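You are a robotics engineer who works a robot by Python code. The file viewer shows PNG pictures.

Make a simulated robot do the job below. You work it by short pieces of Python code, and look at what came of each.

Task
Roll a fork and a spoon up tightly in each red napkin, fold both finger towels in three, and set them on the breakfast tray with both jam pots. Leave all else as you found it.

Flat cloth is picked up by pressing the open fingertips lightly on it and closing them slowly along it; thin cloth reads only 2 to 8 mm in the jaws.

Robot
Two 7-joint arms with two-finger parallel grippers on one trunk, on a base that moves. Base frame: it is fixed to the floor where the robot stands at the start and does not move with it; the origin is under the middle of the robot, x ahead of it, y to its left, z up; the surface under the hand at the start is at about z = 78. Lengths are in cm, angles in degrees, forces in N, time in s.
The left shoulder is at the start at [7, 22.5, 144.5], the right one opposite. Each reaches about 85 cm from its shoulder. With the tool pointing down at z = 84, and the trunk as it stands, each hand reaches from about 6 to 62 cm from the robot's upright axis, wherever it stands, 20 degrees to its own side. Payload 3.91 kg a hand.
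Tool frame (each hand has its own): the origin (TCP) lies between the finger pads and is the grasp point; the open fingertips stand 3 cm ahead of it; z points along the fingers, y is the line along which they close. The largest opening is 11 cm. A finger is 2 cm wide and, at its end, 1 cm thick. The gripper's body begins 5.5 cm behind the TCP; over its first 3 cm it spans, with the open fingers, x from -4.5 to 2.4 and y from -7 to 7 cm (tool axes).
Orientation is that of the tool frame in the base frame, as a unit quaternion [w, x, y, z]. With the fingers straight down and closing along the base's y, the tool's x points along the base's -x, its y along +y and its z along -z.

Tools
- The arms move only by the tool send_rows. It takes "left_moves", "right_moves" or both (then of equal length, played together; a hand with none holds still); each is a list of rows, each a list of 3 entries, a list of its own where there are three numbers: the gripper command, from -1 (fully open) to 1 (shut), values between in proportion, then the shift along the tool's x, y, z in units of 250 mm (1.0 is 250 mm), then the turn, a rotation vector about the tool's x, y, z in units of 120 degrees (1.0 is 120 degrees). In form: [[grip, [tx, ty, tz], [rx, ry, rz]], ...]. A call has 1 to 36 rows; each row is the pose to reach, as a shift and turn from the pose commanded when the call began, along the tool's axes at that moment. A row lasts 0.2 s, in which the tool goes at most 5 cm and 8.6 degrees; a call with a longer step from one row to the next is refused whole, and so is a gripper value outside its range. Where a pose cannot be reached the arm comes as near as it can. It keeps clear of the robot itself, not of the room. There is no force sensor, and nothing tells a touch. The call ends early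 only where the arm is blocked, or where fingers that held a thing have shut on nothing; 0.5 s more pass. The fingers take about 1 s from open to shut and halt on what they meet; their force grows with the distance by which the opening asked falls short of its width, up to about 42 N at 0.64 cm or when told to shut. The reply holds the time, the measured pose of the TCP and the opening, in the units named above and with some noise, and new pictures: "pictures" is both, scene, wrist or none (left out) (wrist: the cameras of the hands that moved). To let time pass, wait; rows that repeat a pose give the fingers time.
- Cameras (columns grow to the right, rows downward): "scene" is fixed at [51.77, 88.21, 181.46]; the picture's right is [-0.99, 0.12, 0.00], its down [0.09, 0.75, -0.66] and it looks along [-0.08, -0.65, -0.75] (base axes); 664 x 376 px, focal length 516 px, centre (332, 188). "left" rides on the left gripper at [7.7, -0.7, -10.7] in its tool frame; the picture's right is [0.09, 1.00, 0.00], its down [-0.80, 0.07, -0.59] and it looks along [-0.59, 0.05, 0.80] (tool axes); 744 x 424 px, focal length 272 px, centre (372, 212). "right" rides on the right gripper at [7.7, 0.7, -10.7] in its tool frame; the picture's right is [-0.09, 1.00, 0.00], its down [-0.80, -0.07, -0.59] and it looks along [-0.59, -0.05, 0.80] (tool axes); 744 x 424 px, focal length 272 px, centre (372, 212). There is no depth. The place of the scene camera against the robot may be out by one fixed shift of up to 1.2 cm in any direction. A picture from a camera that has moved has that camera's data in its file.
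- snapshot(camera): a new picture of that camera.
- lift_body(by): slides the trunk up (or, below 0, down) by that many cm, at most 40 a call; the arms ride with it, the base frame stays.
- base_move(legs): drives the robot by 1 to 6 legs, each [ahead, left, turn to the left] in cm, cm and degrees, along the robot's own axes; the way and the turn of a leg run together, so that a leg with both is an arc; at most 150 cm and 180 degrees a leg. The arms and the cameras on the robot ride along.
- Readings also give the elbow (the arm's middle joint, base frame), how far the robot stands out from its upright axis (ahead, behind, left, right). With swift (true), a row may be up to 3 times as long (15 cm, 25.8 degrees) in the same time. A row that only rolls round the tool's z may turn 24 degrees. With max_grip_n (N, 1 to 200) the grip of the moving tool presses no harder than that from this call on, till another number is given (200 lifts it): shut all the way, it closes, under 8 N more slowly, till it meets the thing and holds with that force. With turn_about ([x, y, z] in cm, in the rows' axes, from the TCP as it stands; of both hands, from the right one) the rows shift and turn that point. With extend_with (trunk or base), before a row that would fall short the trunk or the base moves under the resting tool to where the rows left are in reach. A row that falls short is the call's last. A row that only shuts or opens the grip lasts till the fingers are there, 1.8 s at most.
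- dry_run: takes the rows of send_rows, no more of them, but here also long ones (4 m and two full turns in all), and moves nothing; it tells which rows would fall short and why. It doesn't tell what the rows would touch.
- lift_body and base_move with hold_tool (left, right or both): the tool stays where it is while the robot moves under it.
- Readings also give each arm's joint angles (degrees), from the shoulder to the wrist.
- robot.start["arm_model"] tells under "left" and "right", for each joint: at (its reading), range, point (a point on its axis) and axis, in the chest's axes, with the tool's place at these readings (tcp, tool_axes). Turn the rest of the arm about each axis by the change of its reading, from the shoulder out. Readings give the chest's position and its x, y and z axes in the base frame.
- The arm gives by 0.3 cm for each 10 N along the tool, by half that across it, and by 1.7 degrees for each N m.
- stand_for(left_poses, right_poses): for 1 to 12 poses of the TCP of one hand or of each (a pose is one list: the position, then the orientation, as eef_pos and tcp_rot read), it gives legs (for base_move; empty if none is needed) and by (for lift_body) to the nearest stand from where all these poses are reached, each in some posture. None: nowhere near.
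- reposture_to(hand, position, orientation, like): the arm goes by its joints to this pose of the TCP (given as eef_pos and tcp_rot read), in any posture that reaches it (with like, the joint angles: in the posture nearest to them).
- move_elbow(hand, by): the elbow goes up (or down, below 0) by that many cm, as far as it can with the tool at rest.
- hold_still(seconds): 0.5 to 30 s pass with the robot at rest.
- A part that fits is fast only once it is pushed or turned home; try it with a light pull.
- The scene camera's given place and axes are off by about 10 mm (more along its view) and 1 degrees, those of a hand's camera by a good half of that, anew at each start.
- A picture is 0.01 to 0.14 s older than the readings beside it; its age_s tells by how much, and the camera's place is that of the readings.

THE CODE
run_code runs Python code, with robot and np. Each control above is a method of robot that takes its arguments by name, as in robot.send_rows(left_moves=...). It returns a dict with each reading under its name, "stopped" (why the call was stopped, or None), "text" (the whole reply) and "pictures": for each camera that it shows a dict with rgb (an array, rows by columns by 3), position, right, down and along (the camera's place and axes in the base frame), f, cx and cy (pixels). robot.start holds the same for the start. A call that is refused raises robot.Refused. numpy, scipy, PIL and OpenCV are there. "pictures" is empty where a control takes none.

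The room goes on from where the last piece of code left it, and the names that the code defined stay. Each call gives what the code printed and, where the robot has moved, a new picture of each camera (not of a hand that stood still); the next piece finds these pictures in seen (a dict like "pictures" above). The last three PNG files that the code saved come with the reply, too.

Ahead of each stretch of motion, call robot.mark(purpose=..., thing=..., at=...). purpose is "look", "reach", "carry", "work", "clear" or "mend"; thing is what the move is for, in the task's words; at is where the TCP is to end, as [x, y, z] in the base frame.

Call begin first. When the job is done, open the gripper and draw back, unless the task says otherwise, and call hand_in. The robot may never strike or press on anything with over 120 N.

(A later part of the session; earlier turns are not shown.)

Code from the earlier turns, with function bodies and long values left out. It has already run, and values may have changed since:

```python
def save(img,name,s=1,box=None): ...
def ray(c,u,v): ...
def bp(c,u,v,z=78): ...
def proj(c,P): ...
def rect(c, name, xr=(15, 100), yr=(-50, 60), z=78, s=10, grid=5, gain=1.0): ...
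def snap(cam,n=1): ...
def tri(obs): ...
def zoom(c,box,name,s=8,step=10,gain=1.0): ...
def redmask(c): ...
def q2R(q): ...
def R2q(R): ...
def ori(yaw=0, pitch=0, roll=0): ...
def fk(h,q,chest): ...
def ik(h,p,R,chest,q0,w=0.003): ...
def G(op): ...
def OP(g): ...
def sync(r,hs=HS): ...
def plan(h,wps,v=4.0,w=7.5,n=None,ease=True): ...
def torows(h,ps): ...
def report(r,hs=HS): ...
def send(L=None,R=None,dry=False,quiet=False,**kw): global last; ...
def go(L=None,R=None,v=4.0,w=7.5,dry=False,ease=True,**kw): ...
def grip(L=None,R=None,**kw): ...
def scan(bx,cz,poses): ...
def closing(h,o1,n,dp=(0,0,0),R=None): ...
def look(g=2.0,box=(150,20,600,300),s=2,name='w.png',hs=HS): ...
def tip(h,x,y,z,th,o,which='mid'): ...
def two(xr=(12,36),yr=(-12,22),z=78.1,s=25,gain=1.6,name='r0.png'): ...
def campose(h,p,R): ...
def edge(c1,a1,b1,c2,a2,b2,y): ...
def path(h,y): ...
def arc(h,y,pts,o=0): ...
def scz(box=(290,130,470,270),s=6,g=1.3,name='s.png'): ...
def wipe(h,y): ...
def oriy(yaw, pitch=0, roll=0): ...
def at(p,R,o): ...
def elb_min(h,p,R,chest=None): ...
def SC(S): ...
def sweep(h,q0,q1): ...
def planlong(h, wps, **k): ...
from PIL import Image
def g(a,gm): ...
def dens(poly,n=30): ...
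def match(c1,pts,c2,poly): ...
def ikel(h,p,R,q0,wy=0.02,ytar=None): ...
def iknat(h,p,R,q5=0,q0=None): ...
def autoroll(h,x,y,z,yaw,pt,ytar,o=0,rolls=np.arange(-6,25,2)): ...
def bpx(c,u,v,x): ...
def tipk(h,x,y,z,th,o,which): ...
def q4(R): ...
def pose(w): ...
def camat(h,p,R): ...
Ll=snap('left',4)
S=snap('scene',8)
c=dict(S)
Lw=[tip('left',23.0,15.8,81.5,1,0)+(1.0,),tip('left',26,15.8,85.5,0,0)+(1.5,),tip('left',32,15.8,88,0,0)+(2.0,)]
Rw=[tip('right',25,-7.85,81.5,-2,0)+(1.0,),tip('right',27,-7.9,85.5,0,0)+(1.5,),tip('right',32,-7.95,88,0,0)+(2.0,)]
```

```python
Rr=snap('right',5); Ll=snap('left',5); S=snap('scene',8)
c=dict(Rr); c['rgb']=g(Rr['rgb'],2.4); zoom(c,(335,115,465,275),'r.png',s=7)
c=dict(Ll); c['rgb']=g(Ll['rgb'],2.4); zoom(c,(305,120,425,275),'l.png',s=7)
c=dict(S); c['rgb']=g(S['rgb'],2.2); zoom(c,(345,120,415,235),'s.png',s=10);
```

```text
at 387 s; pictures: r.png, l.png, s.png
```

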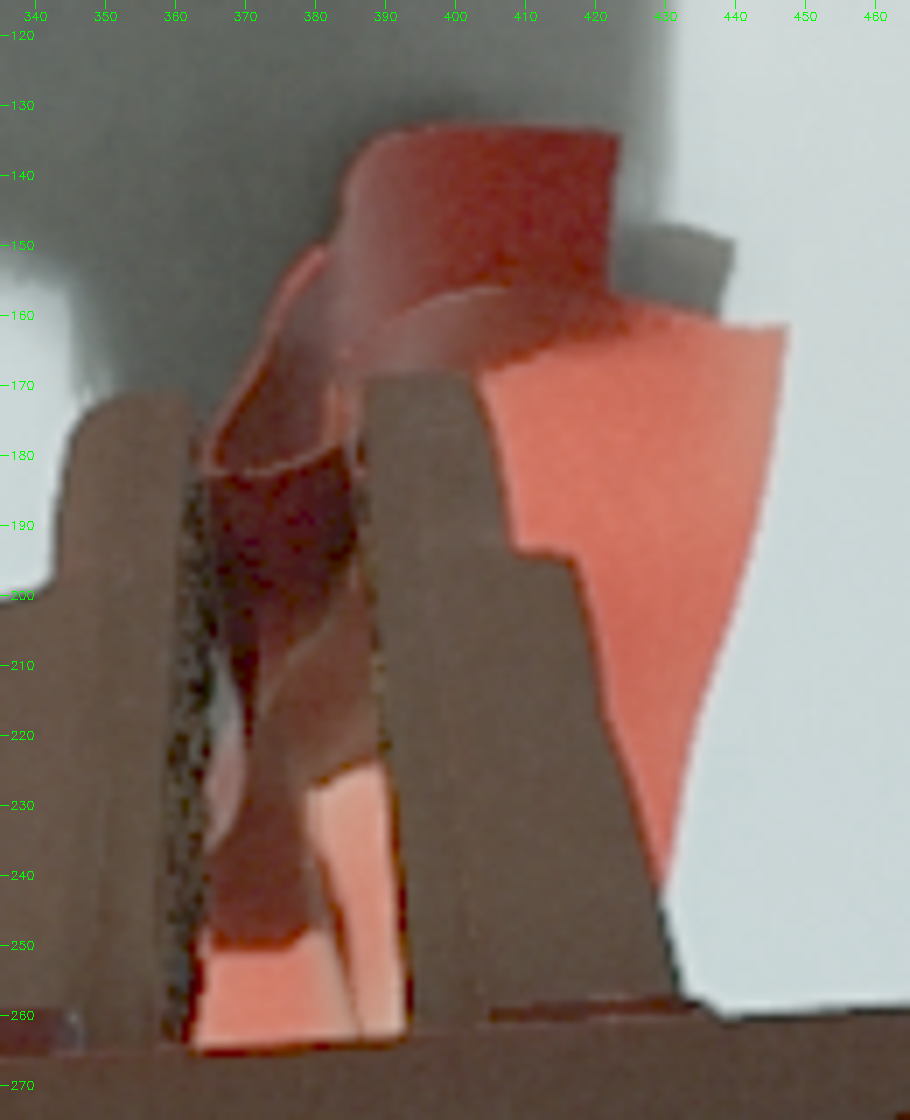

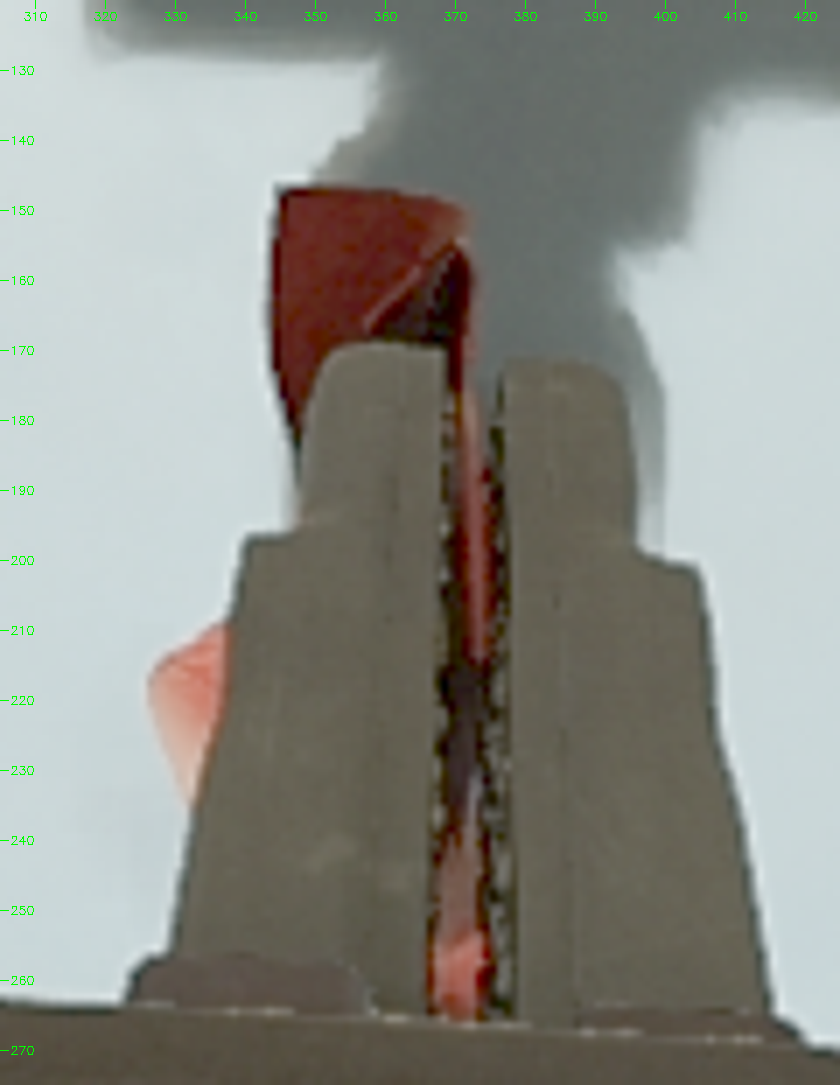

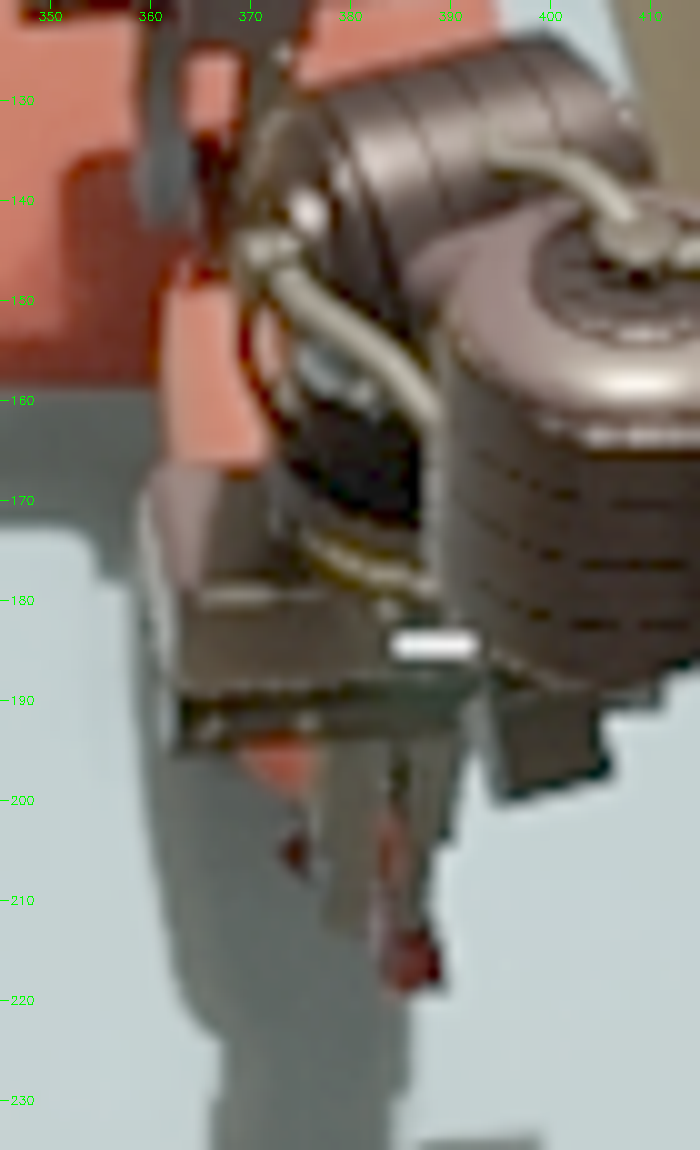

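```python
for nm,u,v in (('dark corner',423,134),('dark bend',388,137),('bright corner',447,162),('bright low',429,242),('shadow',440,150),('bulge',365,228)):
    print(nm,[np.round(bp(Rr,u,v,z),1).tolist() for z in (78,80,82,84,86)])
for nm,u,v in (('L bright',326,217),('L tail',345,147)):
    print(nm,[np.round(bp(Ll,u,v,z),1).tolist() for z in (78,80,82,84,86)])
print(tri([(Ll,345,147),(SC(S),389.5,219)]))
print('scene dark blob',[np.round(bp(SC(S),373,205,z),1).tolist() for z in (78,82,86)])
print('scene bright',[np.round(bp(SC(S),361,157,z),1).tolist() for z in (78,82,86)],[np.round(bp(SC(S),370,196,z),1).tolist() for z in (78,82,86)])
print('hand shadow R',np.round(bp(Rr,290,152,78),1),np.round(bp(Rr,431,150,78),1),'L',np.round(bp(Ll,317,127,78),1),np.round(bp(Ll,459,136,78),1))
```

```text
dark corner [[27.6, -6.5, 78.0], [28.0, -7.3, 80.0], [28.3, -8.1, 82.0], [28.6, -8.9, 84.0], [28.9, -9.6, 86.0]]
dark bend [[30.8, -6.5, 78.0], [30.8, -7.3, 80.0], [30.9, -8.1, 82.0], [30.9, -8.8, 84.0], [31.0, -9.6, 86.0]]
bright corner [[25.3, -3.6, 78.0], [25.8, -4.6, 80.0], [26.3, -5.6, 82.0], [26.8, -6.6, 84.0], [27.3, -7.7, 86.0]]
bright low [[26.6, 6.7, 78.0], [27.0, 4.8, 80.0], [27.4, 2.9, 82.0], [27.8, 1.0, 84.0], [28.2, -0.9, 86.0]]
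shadow [[26.0, -4.8, 78.0], [26.5, -5.8, 80.0], [26.9, -6.7, 82.0], [27.4, -7.6, 84.0], [27.8, -8.5, 86.0]]
bulge [[33.9, 3.9, 78.0], [33.7, 2.3, 80.0], [33.5, 0.6, 82.0], [33.3, -1.1, 84.0], [33.0, -2.7, 86.0]]
L bright [[27.8, 5.1, 78.0], [28.1, 6.7, 80.0], [28.4, 8.3, 82.0], [28.7, 9.8, 84.0], [29.0, 11.4, 86.0]]
L tail [[29.6, 13.4, 78.0], [29.8, 14.3, 80.0], [29.9, 15.2, 82.0], [30.1, 16.0, 84.0], [30.2, 16.9, 86.0]]
(array([30.23848467, 17.15559337, 86.59701965]), [array([0.1, 0. ]), array([0., 0.])])
scene dark blob [[31.6, 5.7, 78.0], [32.4, 8.9, 82.0], [33.2, 12.1, 86.0]]
scene bright [[32.1, -12.0, 78.0], [32.8, -8.1, 82.0], [33.6, -4.2, 86.0]] [[31.9, 2.6, 78.0], [32.7, 5.9, 82.0], [33.5, 9.2, 86.0]]
hand shadow R [39.9 -5.8 78. ] [26.9 -4.9 78. ] L [27.2 15.1 78. ] [39.8 15.3 78. ]
at 387 s; pictures: none, as the robot has not moved
```

```python
robot.mark(purpose='mend',thing='wrapped napkin',at=[31.3,-7.9,81.6])
Lw=[tip('left',32,15.8,83,0,0)+(1.5,),tip('left',31.6,15.8,78.7,0,0)+(1.0,)]
Rw=[tip('right',32,-7.95,83,0,0)+(1.5,),tip('right',31.0,-7.95,79.3,0,0)+(1.0,)]
r=go(L=Lw,R=Rw)
Rr=snap('right',4); S=snap('scene',6)
c=dict(Rr); c['rgb']=g(Rr['rgb'],2.4); zoom(c,(300,100,520,275),'r.png',s=5)
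c=dict(S); c['rgb']=g(S['rgb'],2.0); zoom(c,(340,130,430,250),'s.png',s=9);
```

```text
left pos [31.66, 15.84, 81.84] err [0.06 0.04 0.14] [-0.2 -0.1 -0.3] open 0.32 q [4, 16, -41, 78, -36, -65, -15] elb [8.2, 37.6, 115.3]
right pos [31.05, -8.04, 82.24] err [ 0.05 -0.09 -0.06] [-0.  -0.2  0. ] open 1.24 q [-8, 19, -24, 85, -36, -66, -29] elb [3.1, -23.5, 115.8]
t 389.0 chest [-1.74, 8.0, 144.37] base [-1.58, 8.14, 0.1]
at 390 s; pictures: scene, right, left, r.png, s.png
```

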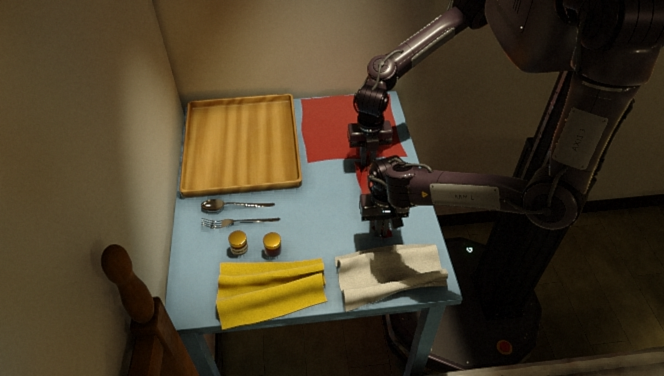

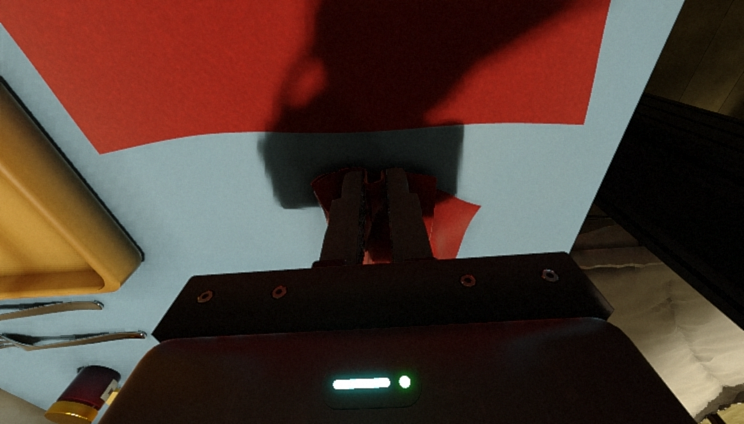

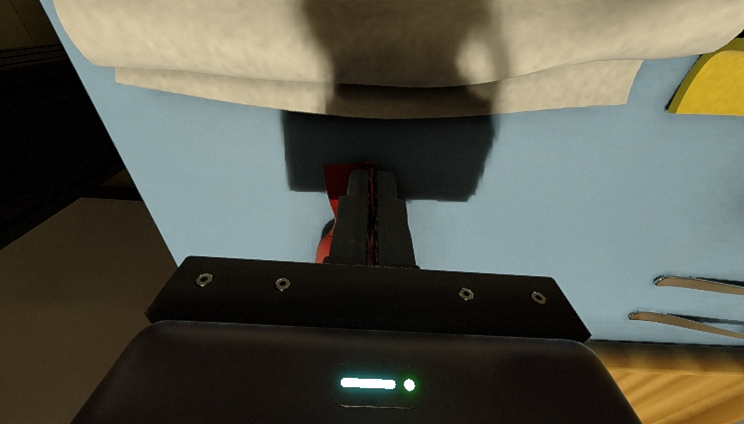

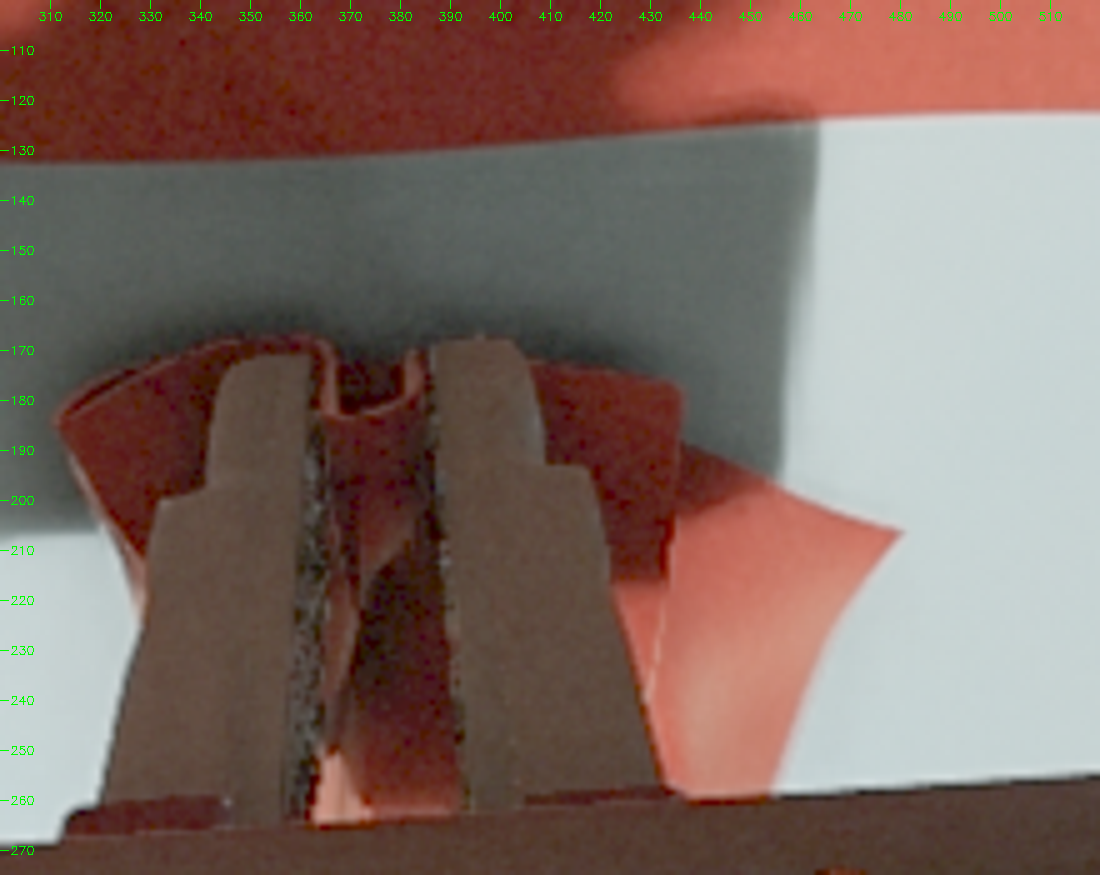

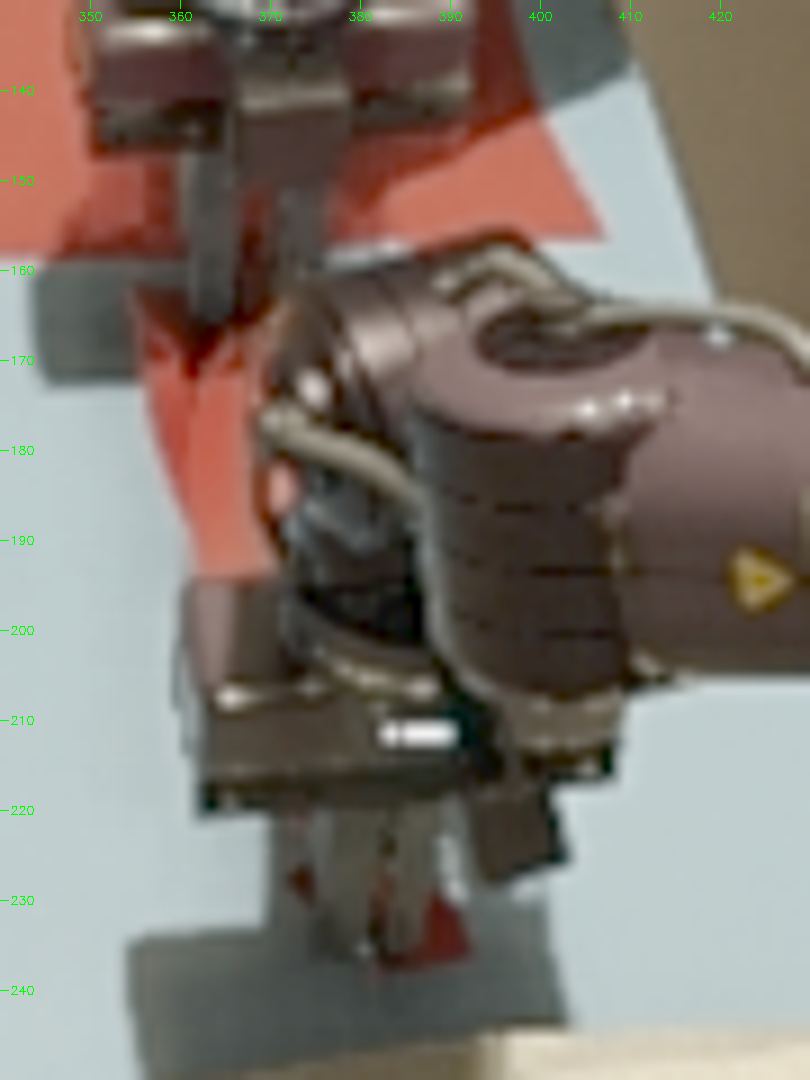

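```python
robot.mark(purpose='mend',thing='right end of the wrapped napkin',at=[28,-6,88])
r=grip(R=2.6,quiet=True)
r=go(R=[tip('right',30.8,-7.9,82,0,2.6)+(2.0,),tip('right',28,-5.5,85,0,4.0)],v=2.5)
Rr=snap('right',4); S=snap('scene',6)
c=dict(Rr); c['rgb']=g(Rr['rgb'],2.2); zoom(c,(260,60,500,275),'r.png',s=5)
c=dict(S); c['rgb']=g(S['rgb'],2.0); zoom(c,(340,130,430,250),'s.png',s=9);
```

```text
right pos [28.06, -5.61, 87.92] err [ 0.06 -0.11 -0.08] [ 0.2 -0.1  0. ] open 3.96 q [-16, 17, -20, 100, -42, -75, -24] elb [-0.9, -22.4, 116.0]
t 392.0 chest [-1.77, 8.02, 144.36] base [-1.58, 8.14, 0.1]
at 392 s; pictures: scene, right, r.png, s.png
```

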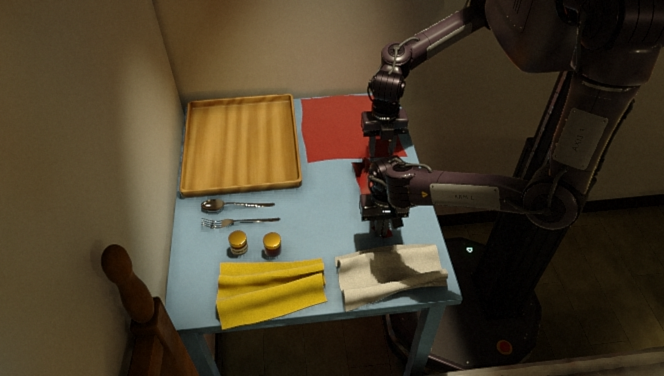

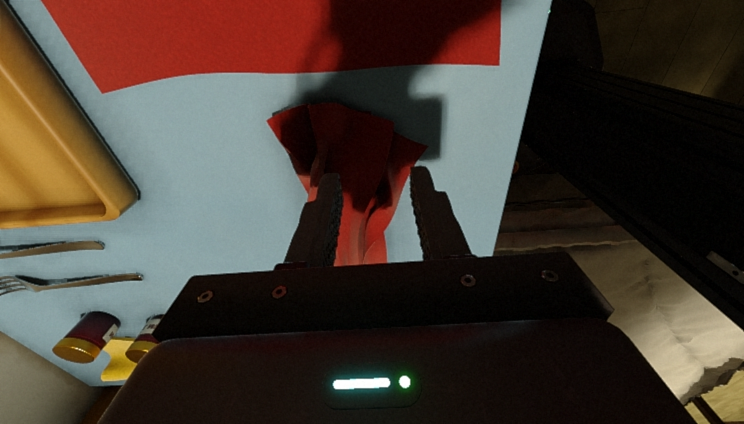

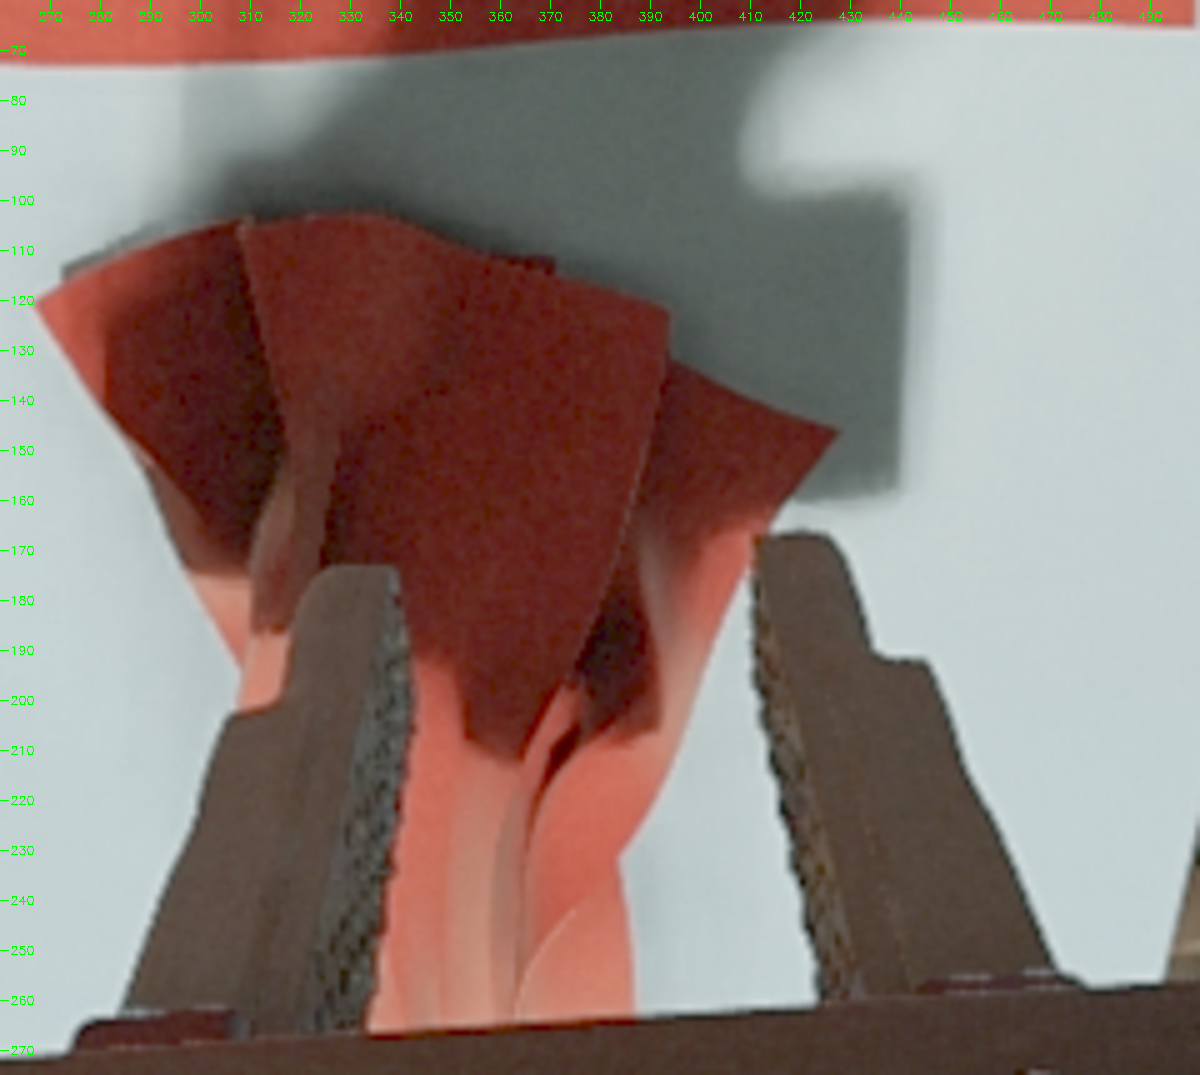

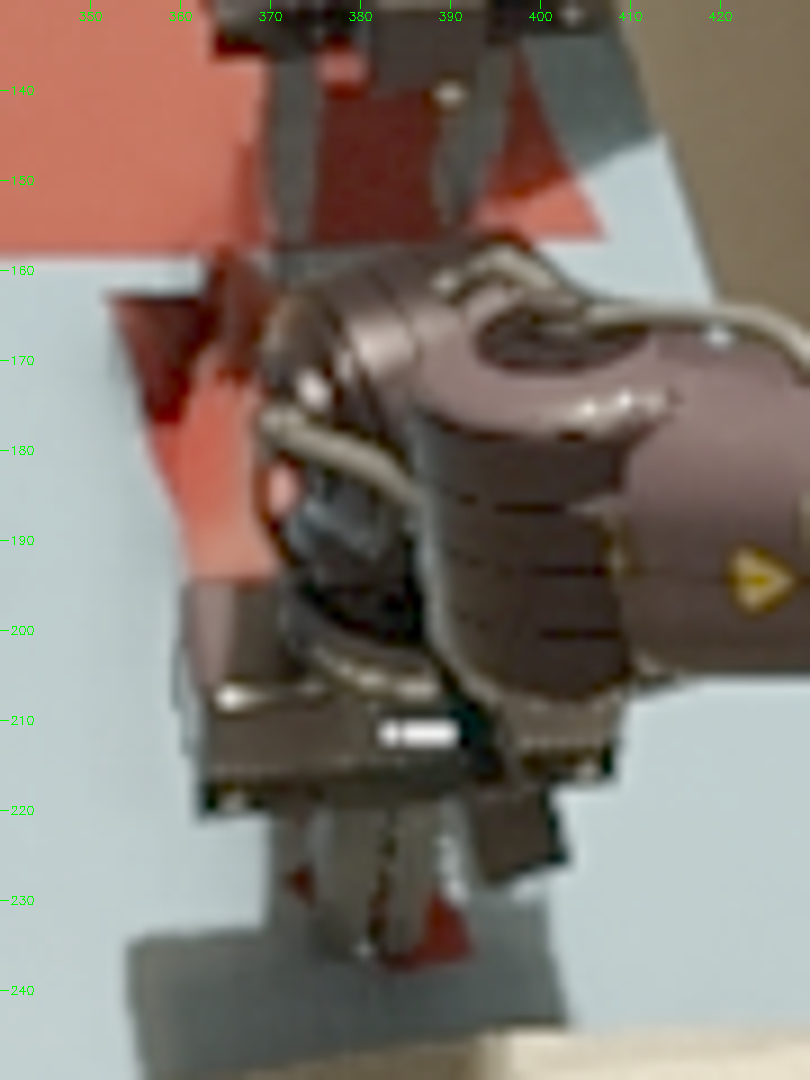

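```python
Rw=[at([29,-10,85],ori(90,0,20),6),at([29.5,-13,84],ori(90,0,46),8)]
q,e,el=iknat('right',Rw[-1][0],Rw[-1][1]); print(np.round(q),e,el,elb_min('right',Rw[-1][0],Rw[-1][1]))
d=go(R=Rw,dry=True,v=3)
```

```text
[  54.   55. -127.   80.   -0.   31.   30.] 6.521274802099473e-05 [ 19.25573848 -37.87938717 132.6465995 ] -38.54811436261437
dry 8 every row is in reach
at 392 s; pictures: scene
```

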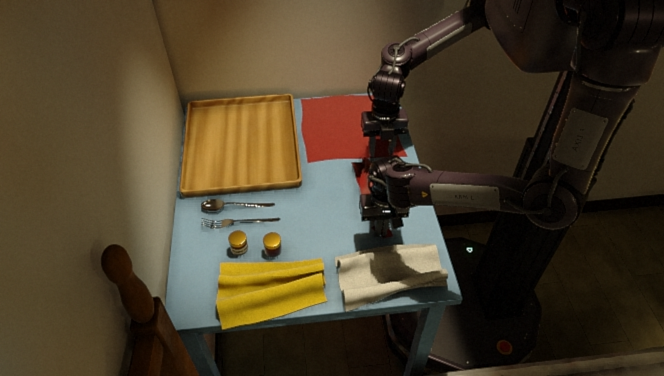

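```python
robot.mark(purpose='look',thing='right end of the wrapped napkin',at=Rw[-1][0].tolist())
for w in (at([29,-9,85],ori(90,0,16),6),at([29.5,-11.5,84.5],ori(90,0,30),8),at([29.5,-13,84],ori(90,0,42),8)):
    r=go(R=[w],v=3)
    if r['right_elbow'][1]<-28: break
Rr=snap('right',5)
c=dict(Rr); c['rgb']=g(Rr['rgb'],2.0); zoom(c,(270,90,490,260),'r.png',s=6);
```

```text
right pos [29.09, -9.94, 87.8] err [ 0.09 -0.11 -0.08] [-0.1  0.1  0. ] open 5.96 q [-17, 6, 8, 94, -69, -65, -30] elb [-1.7, -17.7, 115.2]
t 393.4 chest [-1.73, 7.98, 144.33] base [-1.58, 8.14, 0.1]
right pos [29.57, -13.12, 87.0] err [ 0.07 -0.12 -0.1 ] [0.1 0.  0.2] open 7.97 q [-11, 10, 17, 82, -83, -48, -29] elb [1.4, -20.3, 115.1]
t 394.6 chest [-1.74, 8.0, 144.31] base [-1.58, 8.14, 0.1]
right pos [29.53, -15.13, 86.08] err [ 0.03 -0.12 -0.15] [-0.2  0.1  0.1] open 7.97 q [-7, 21, 11, 68, -84, -27, -32] elb [3.7, -25.4, 116.4]
t 395.8 chest [-1.74, 7.95, 144.36] base [-1.58, 8.14, 0.1]
at 396 s; pictures: scene, right, r.png
```

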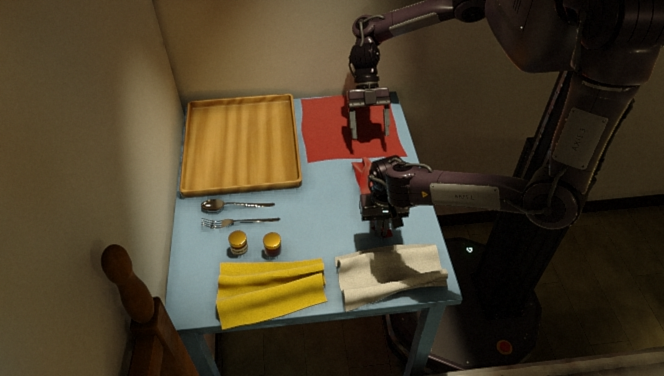

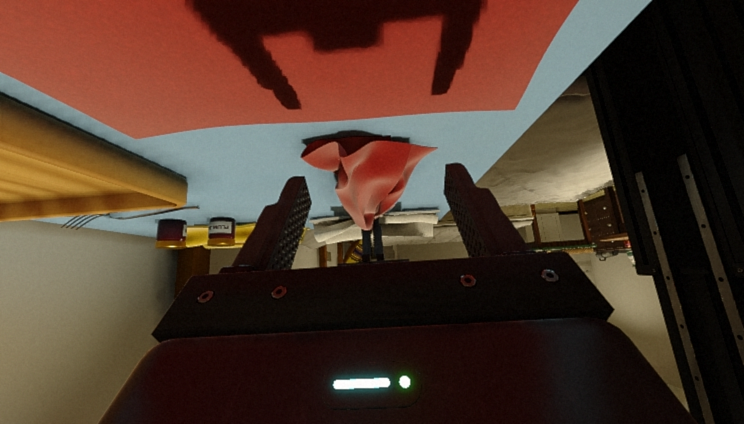

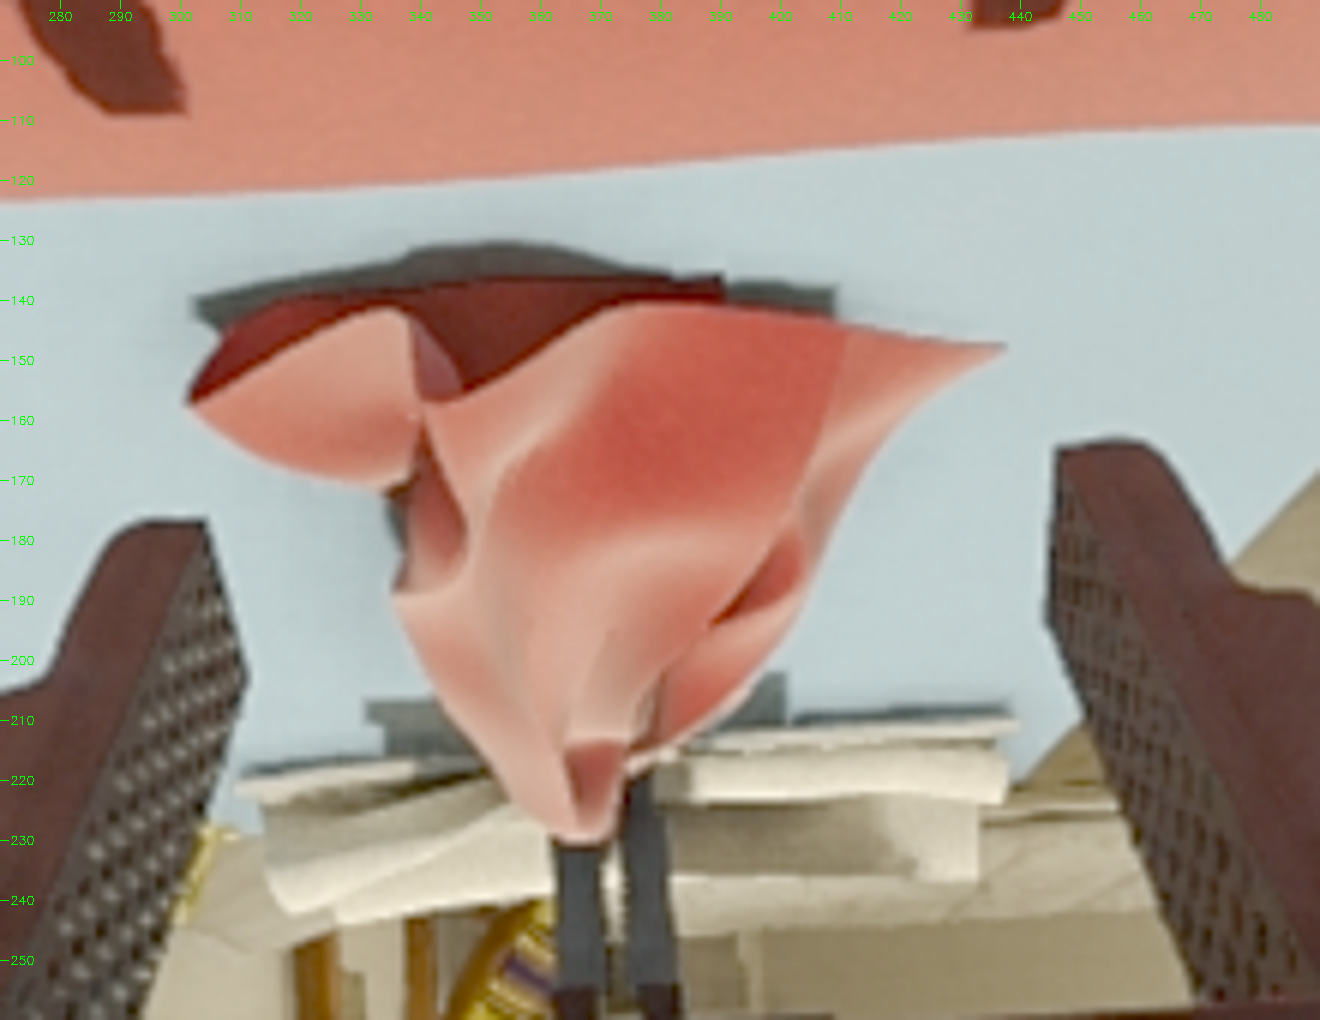

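```python
Rr=snap('right',10)
a=g(Rr['rgb'],2.4)[120:240,290:450][::-1,::-1]
Image.fromarray(np.ascontiguousarray(a)).resize((160*9,120*9),Image.LANCZOS).save('r.png')
for nm,u,v,z in (('bottom end',390.5,136,78.15),('bottom front',318,140,78.15),('front',301,157,79.5),('fold',410,143,78.6),('corner',437,148,78.5)): print(nm,np.round(bp(Rr,u,v,z),1))
def bpy(c,u,v,y):
    d=ray(c,u,v); p=np.array(c['position']); return p+d*(y-p[1])/d[1]
print([np.round(bpy(Rr,u,v,-8.3),1).tolist() for u,v in ((390,136),(318,140),(301,157),(335,141),(341,157),(375,141),(410,143))])
```

```text
bottom end [28.  -6.7 78.2]
bottom front [34.1 -7.1 78.2]
front [35.6 -7.  79.5]
fold [26.4 -6.  78.6]
corner [23.8 -4.3 78.5]
[[28.1, -8.3, 79.0], [33.8, -8.3, 78.8], [35.2, -8.3, 80.1], [32.5, -8.3, 79.0], [32.0, -8.3, 80.4], [29.3, -8.3, 79.3], [26.6, -8.3, 79.7]]
at 396 s; pictures: r.png
```

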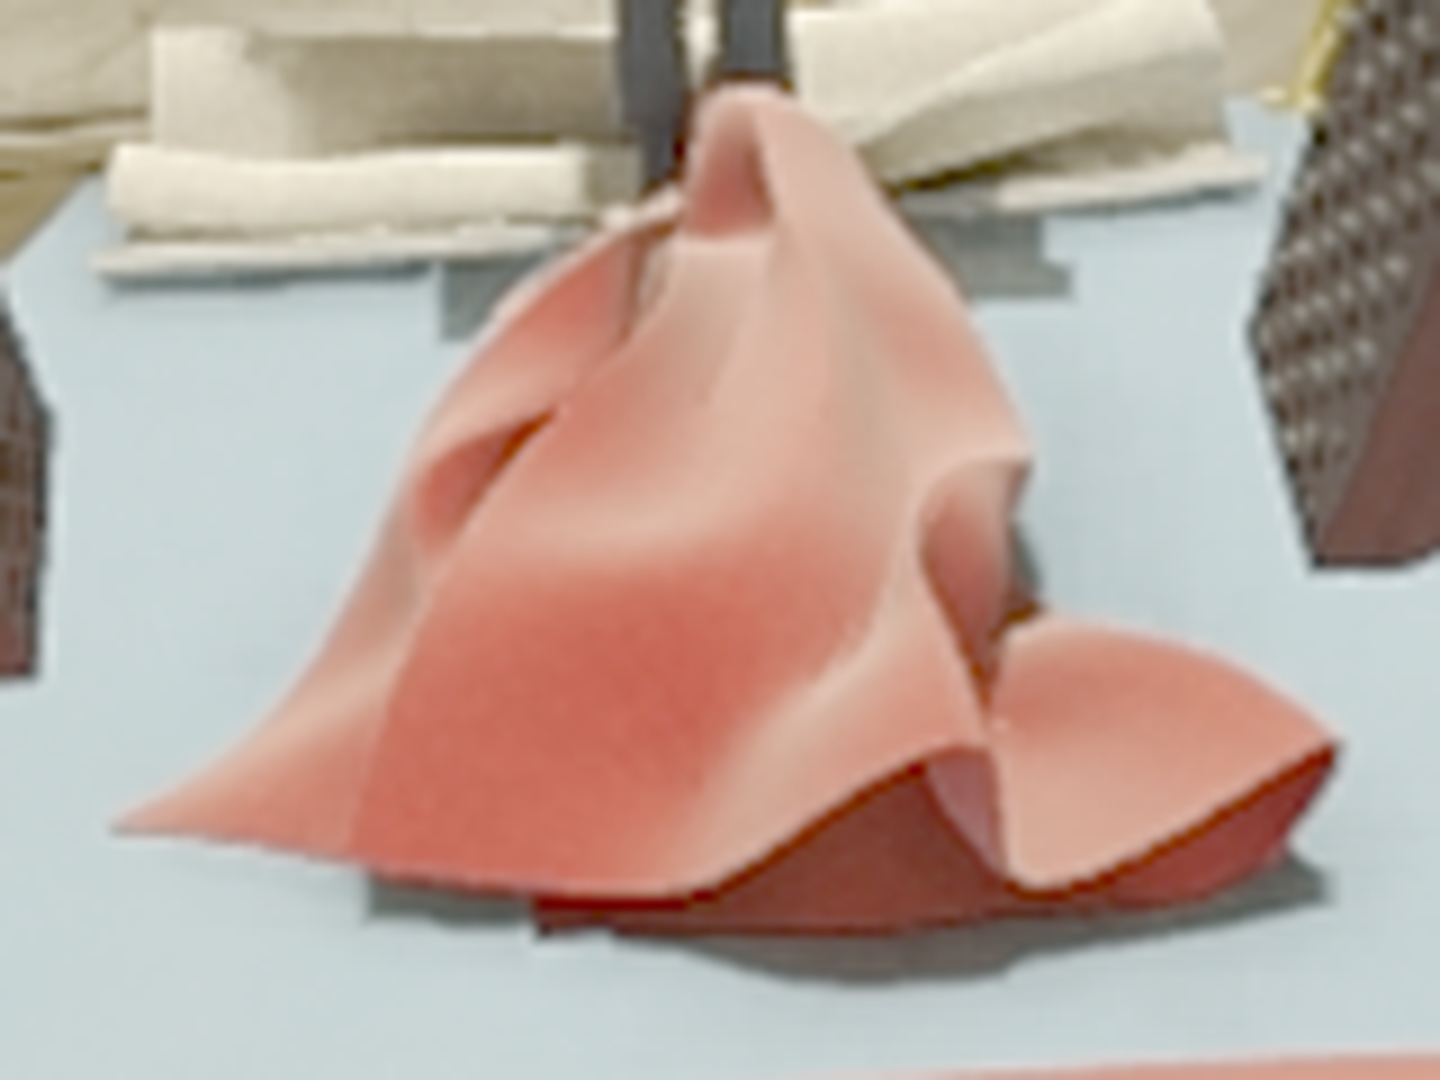

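```python
robot.mark(purpose='mend',thing='wrapped napkin',at=[27,13,88])
r=grip(L=2.6,quiet=True)
Lw=[tip('left',31.5,16.3,82,0,2.6)+(2.0,),tip('left',27,14,86,0,4.5)]
Rw=[at([28.5,-9.5,85],ori(90,0,22),6),tip('right',25.5,-4,85.5,0,4.5)]
r=go(L=Lw,R=Rw,v=3)
Ll=snap('left',4); Rr=snap('right',4); S=snap('scene',6)
c=dict(Ll); c['rgb']=g(Ll['rgb'],2.0); zoom(c,(290,80,490,275),'l.png',s=5)
c=dict(Rr); c['rgb']=g(Rr['rgb'],2.0); zoom(c,(250,60,450,275),'r.png',s=5)
c=dict(S); c['rgb']=g(S['rgb'],2.0); zoom(c,(340,130,430,250),'s.png',s=9);
```

```text
left pos [27.03, 14.0, 89.04] err [0.03 0.   0.04] [ 0.2 -0.1  0.1] open 4.48 q [-8, 15, -34, 97, -46, -79, -8] elb [2.7, 37.3, 115.1]
right pos [25.55, -4.15, 88.4] err [ 0.05 -0.15 -0.1 ] [ 0.3 -0.  -0.1] open 4.77 q [-14, 22, -27, 102, -50, -74, -9] elb [0.1, -24.8, 116.6]
t 399.8 chest [-1.75, 8.01, 144.35] base [-1.58, 8.14, 0.1]
at 400 s; pictures: scene, right, left, l.png, r.png, s.png
```

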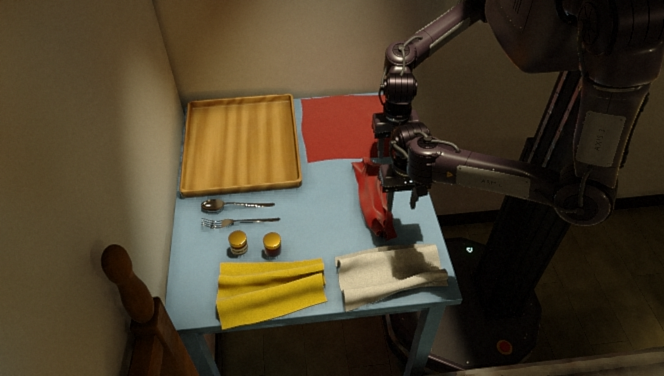

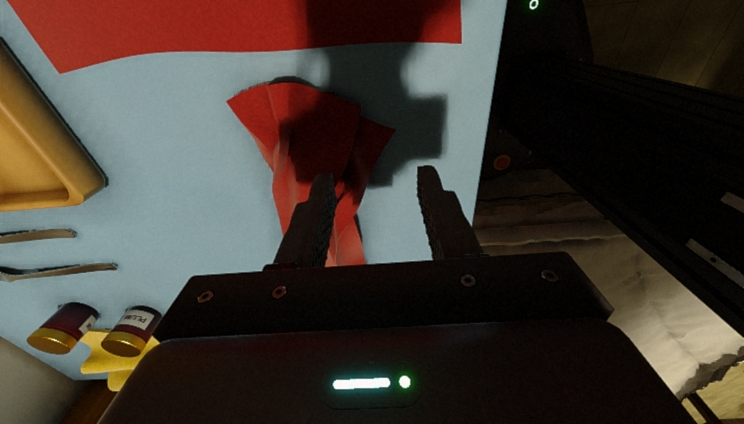

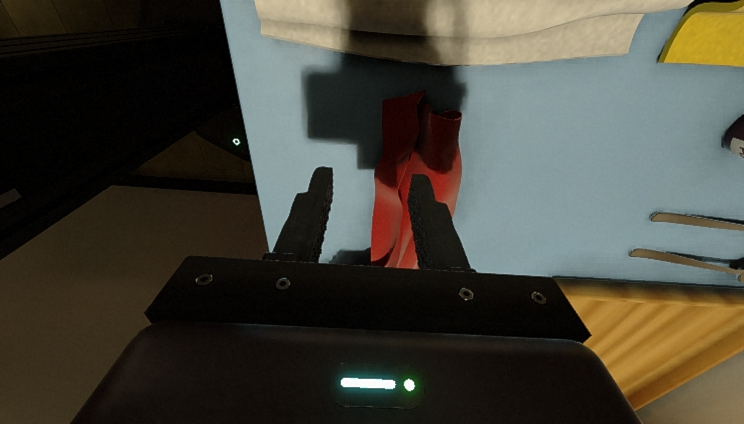

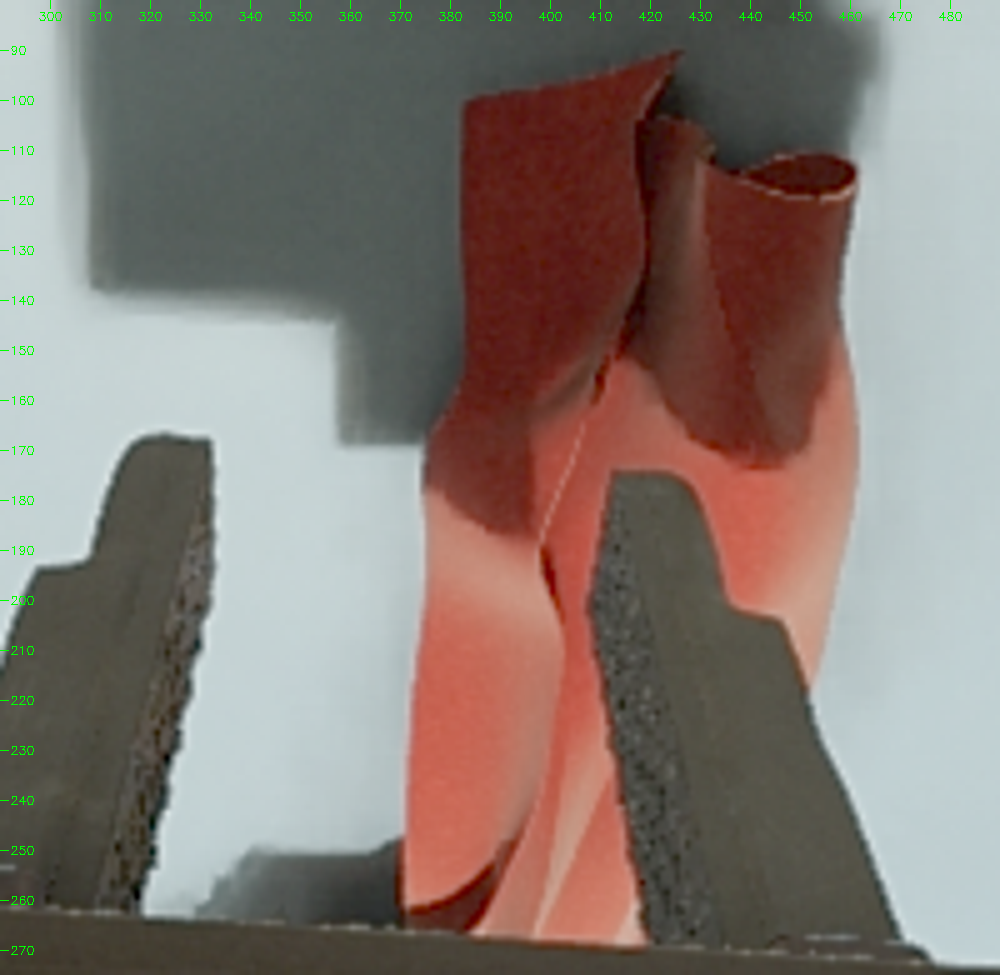

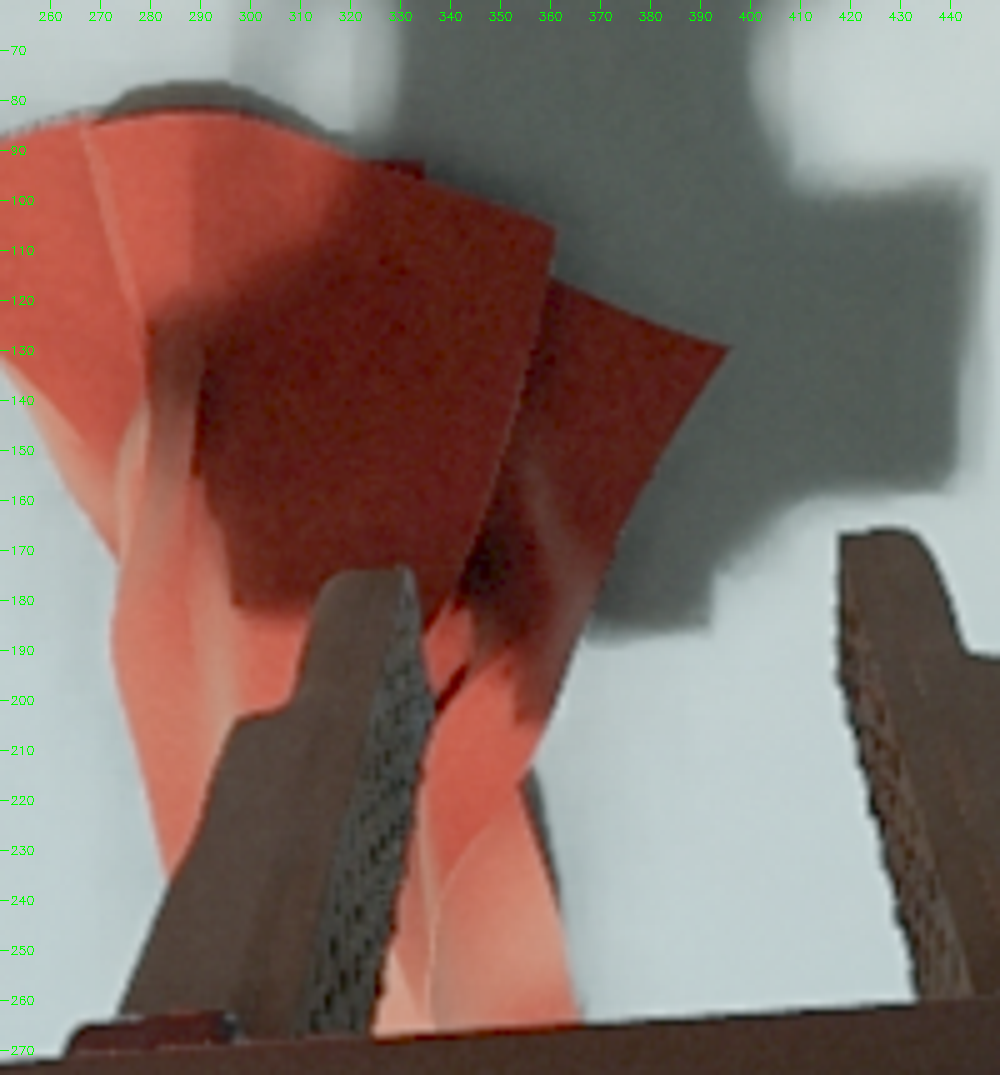

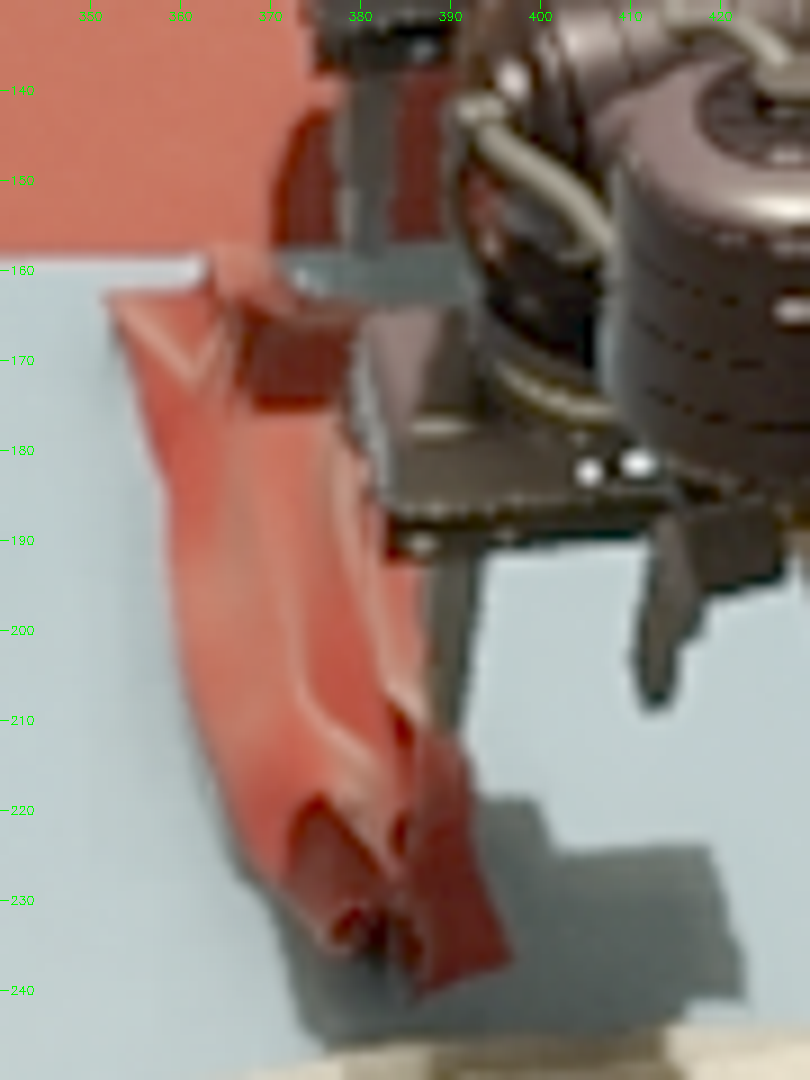

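```python
S=snap('scene',3); Image.fromarray(g(S['rgb'],1.2)).resize((1328,752),Image.BICUBIC).save('s.png')
cl=snap('left',2); cr=snap('right',2)
Image.fromarray(np.vstack([g(cl['rgb'],1.8),g(cr['rgb'],1.8)])).resize((1116,1272),Image.BICUBIC).save('w.png')
def gc(c,ga=1.8):
    d=dict(c); d['rgb']=g(c['rgb'],ga); return d
a=rect(gc(cl),None,(14,46),(-14,24),78.5,20,2); b=rect(gc(cr),None,(14,46),(-14,24),78.5,20,2)
Image.fromarray(np.hstack([a,b])).save('r.png')
```

```text
at 400 s; pictures: s.png, w.png, r.png
```

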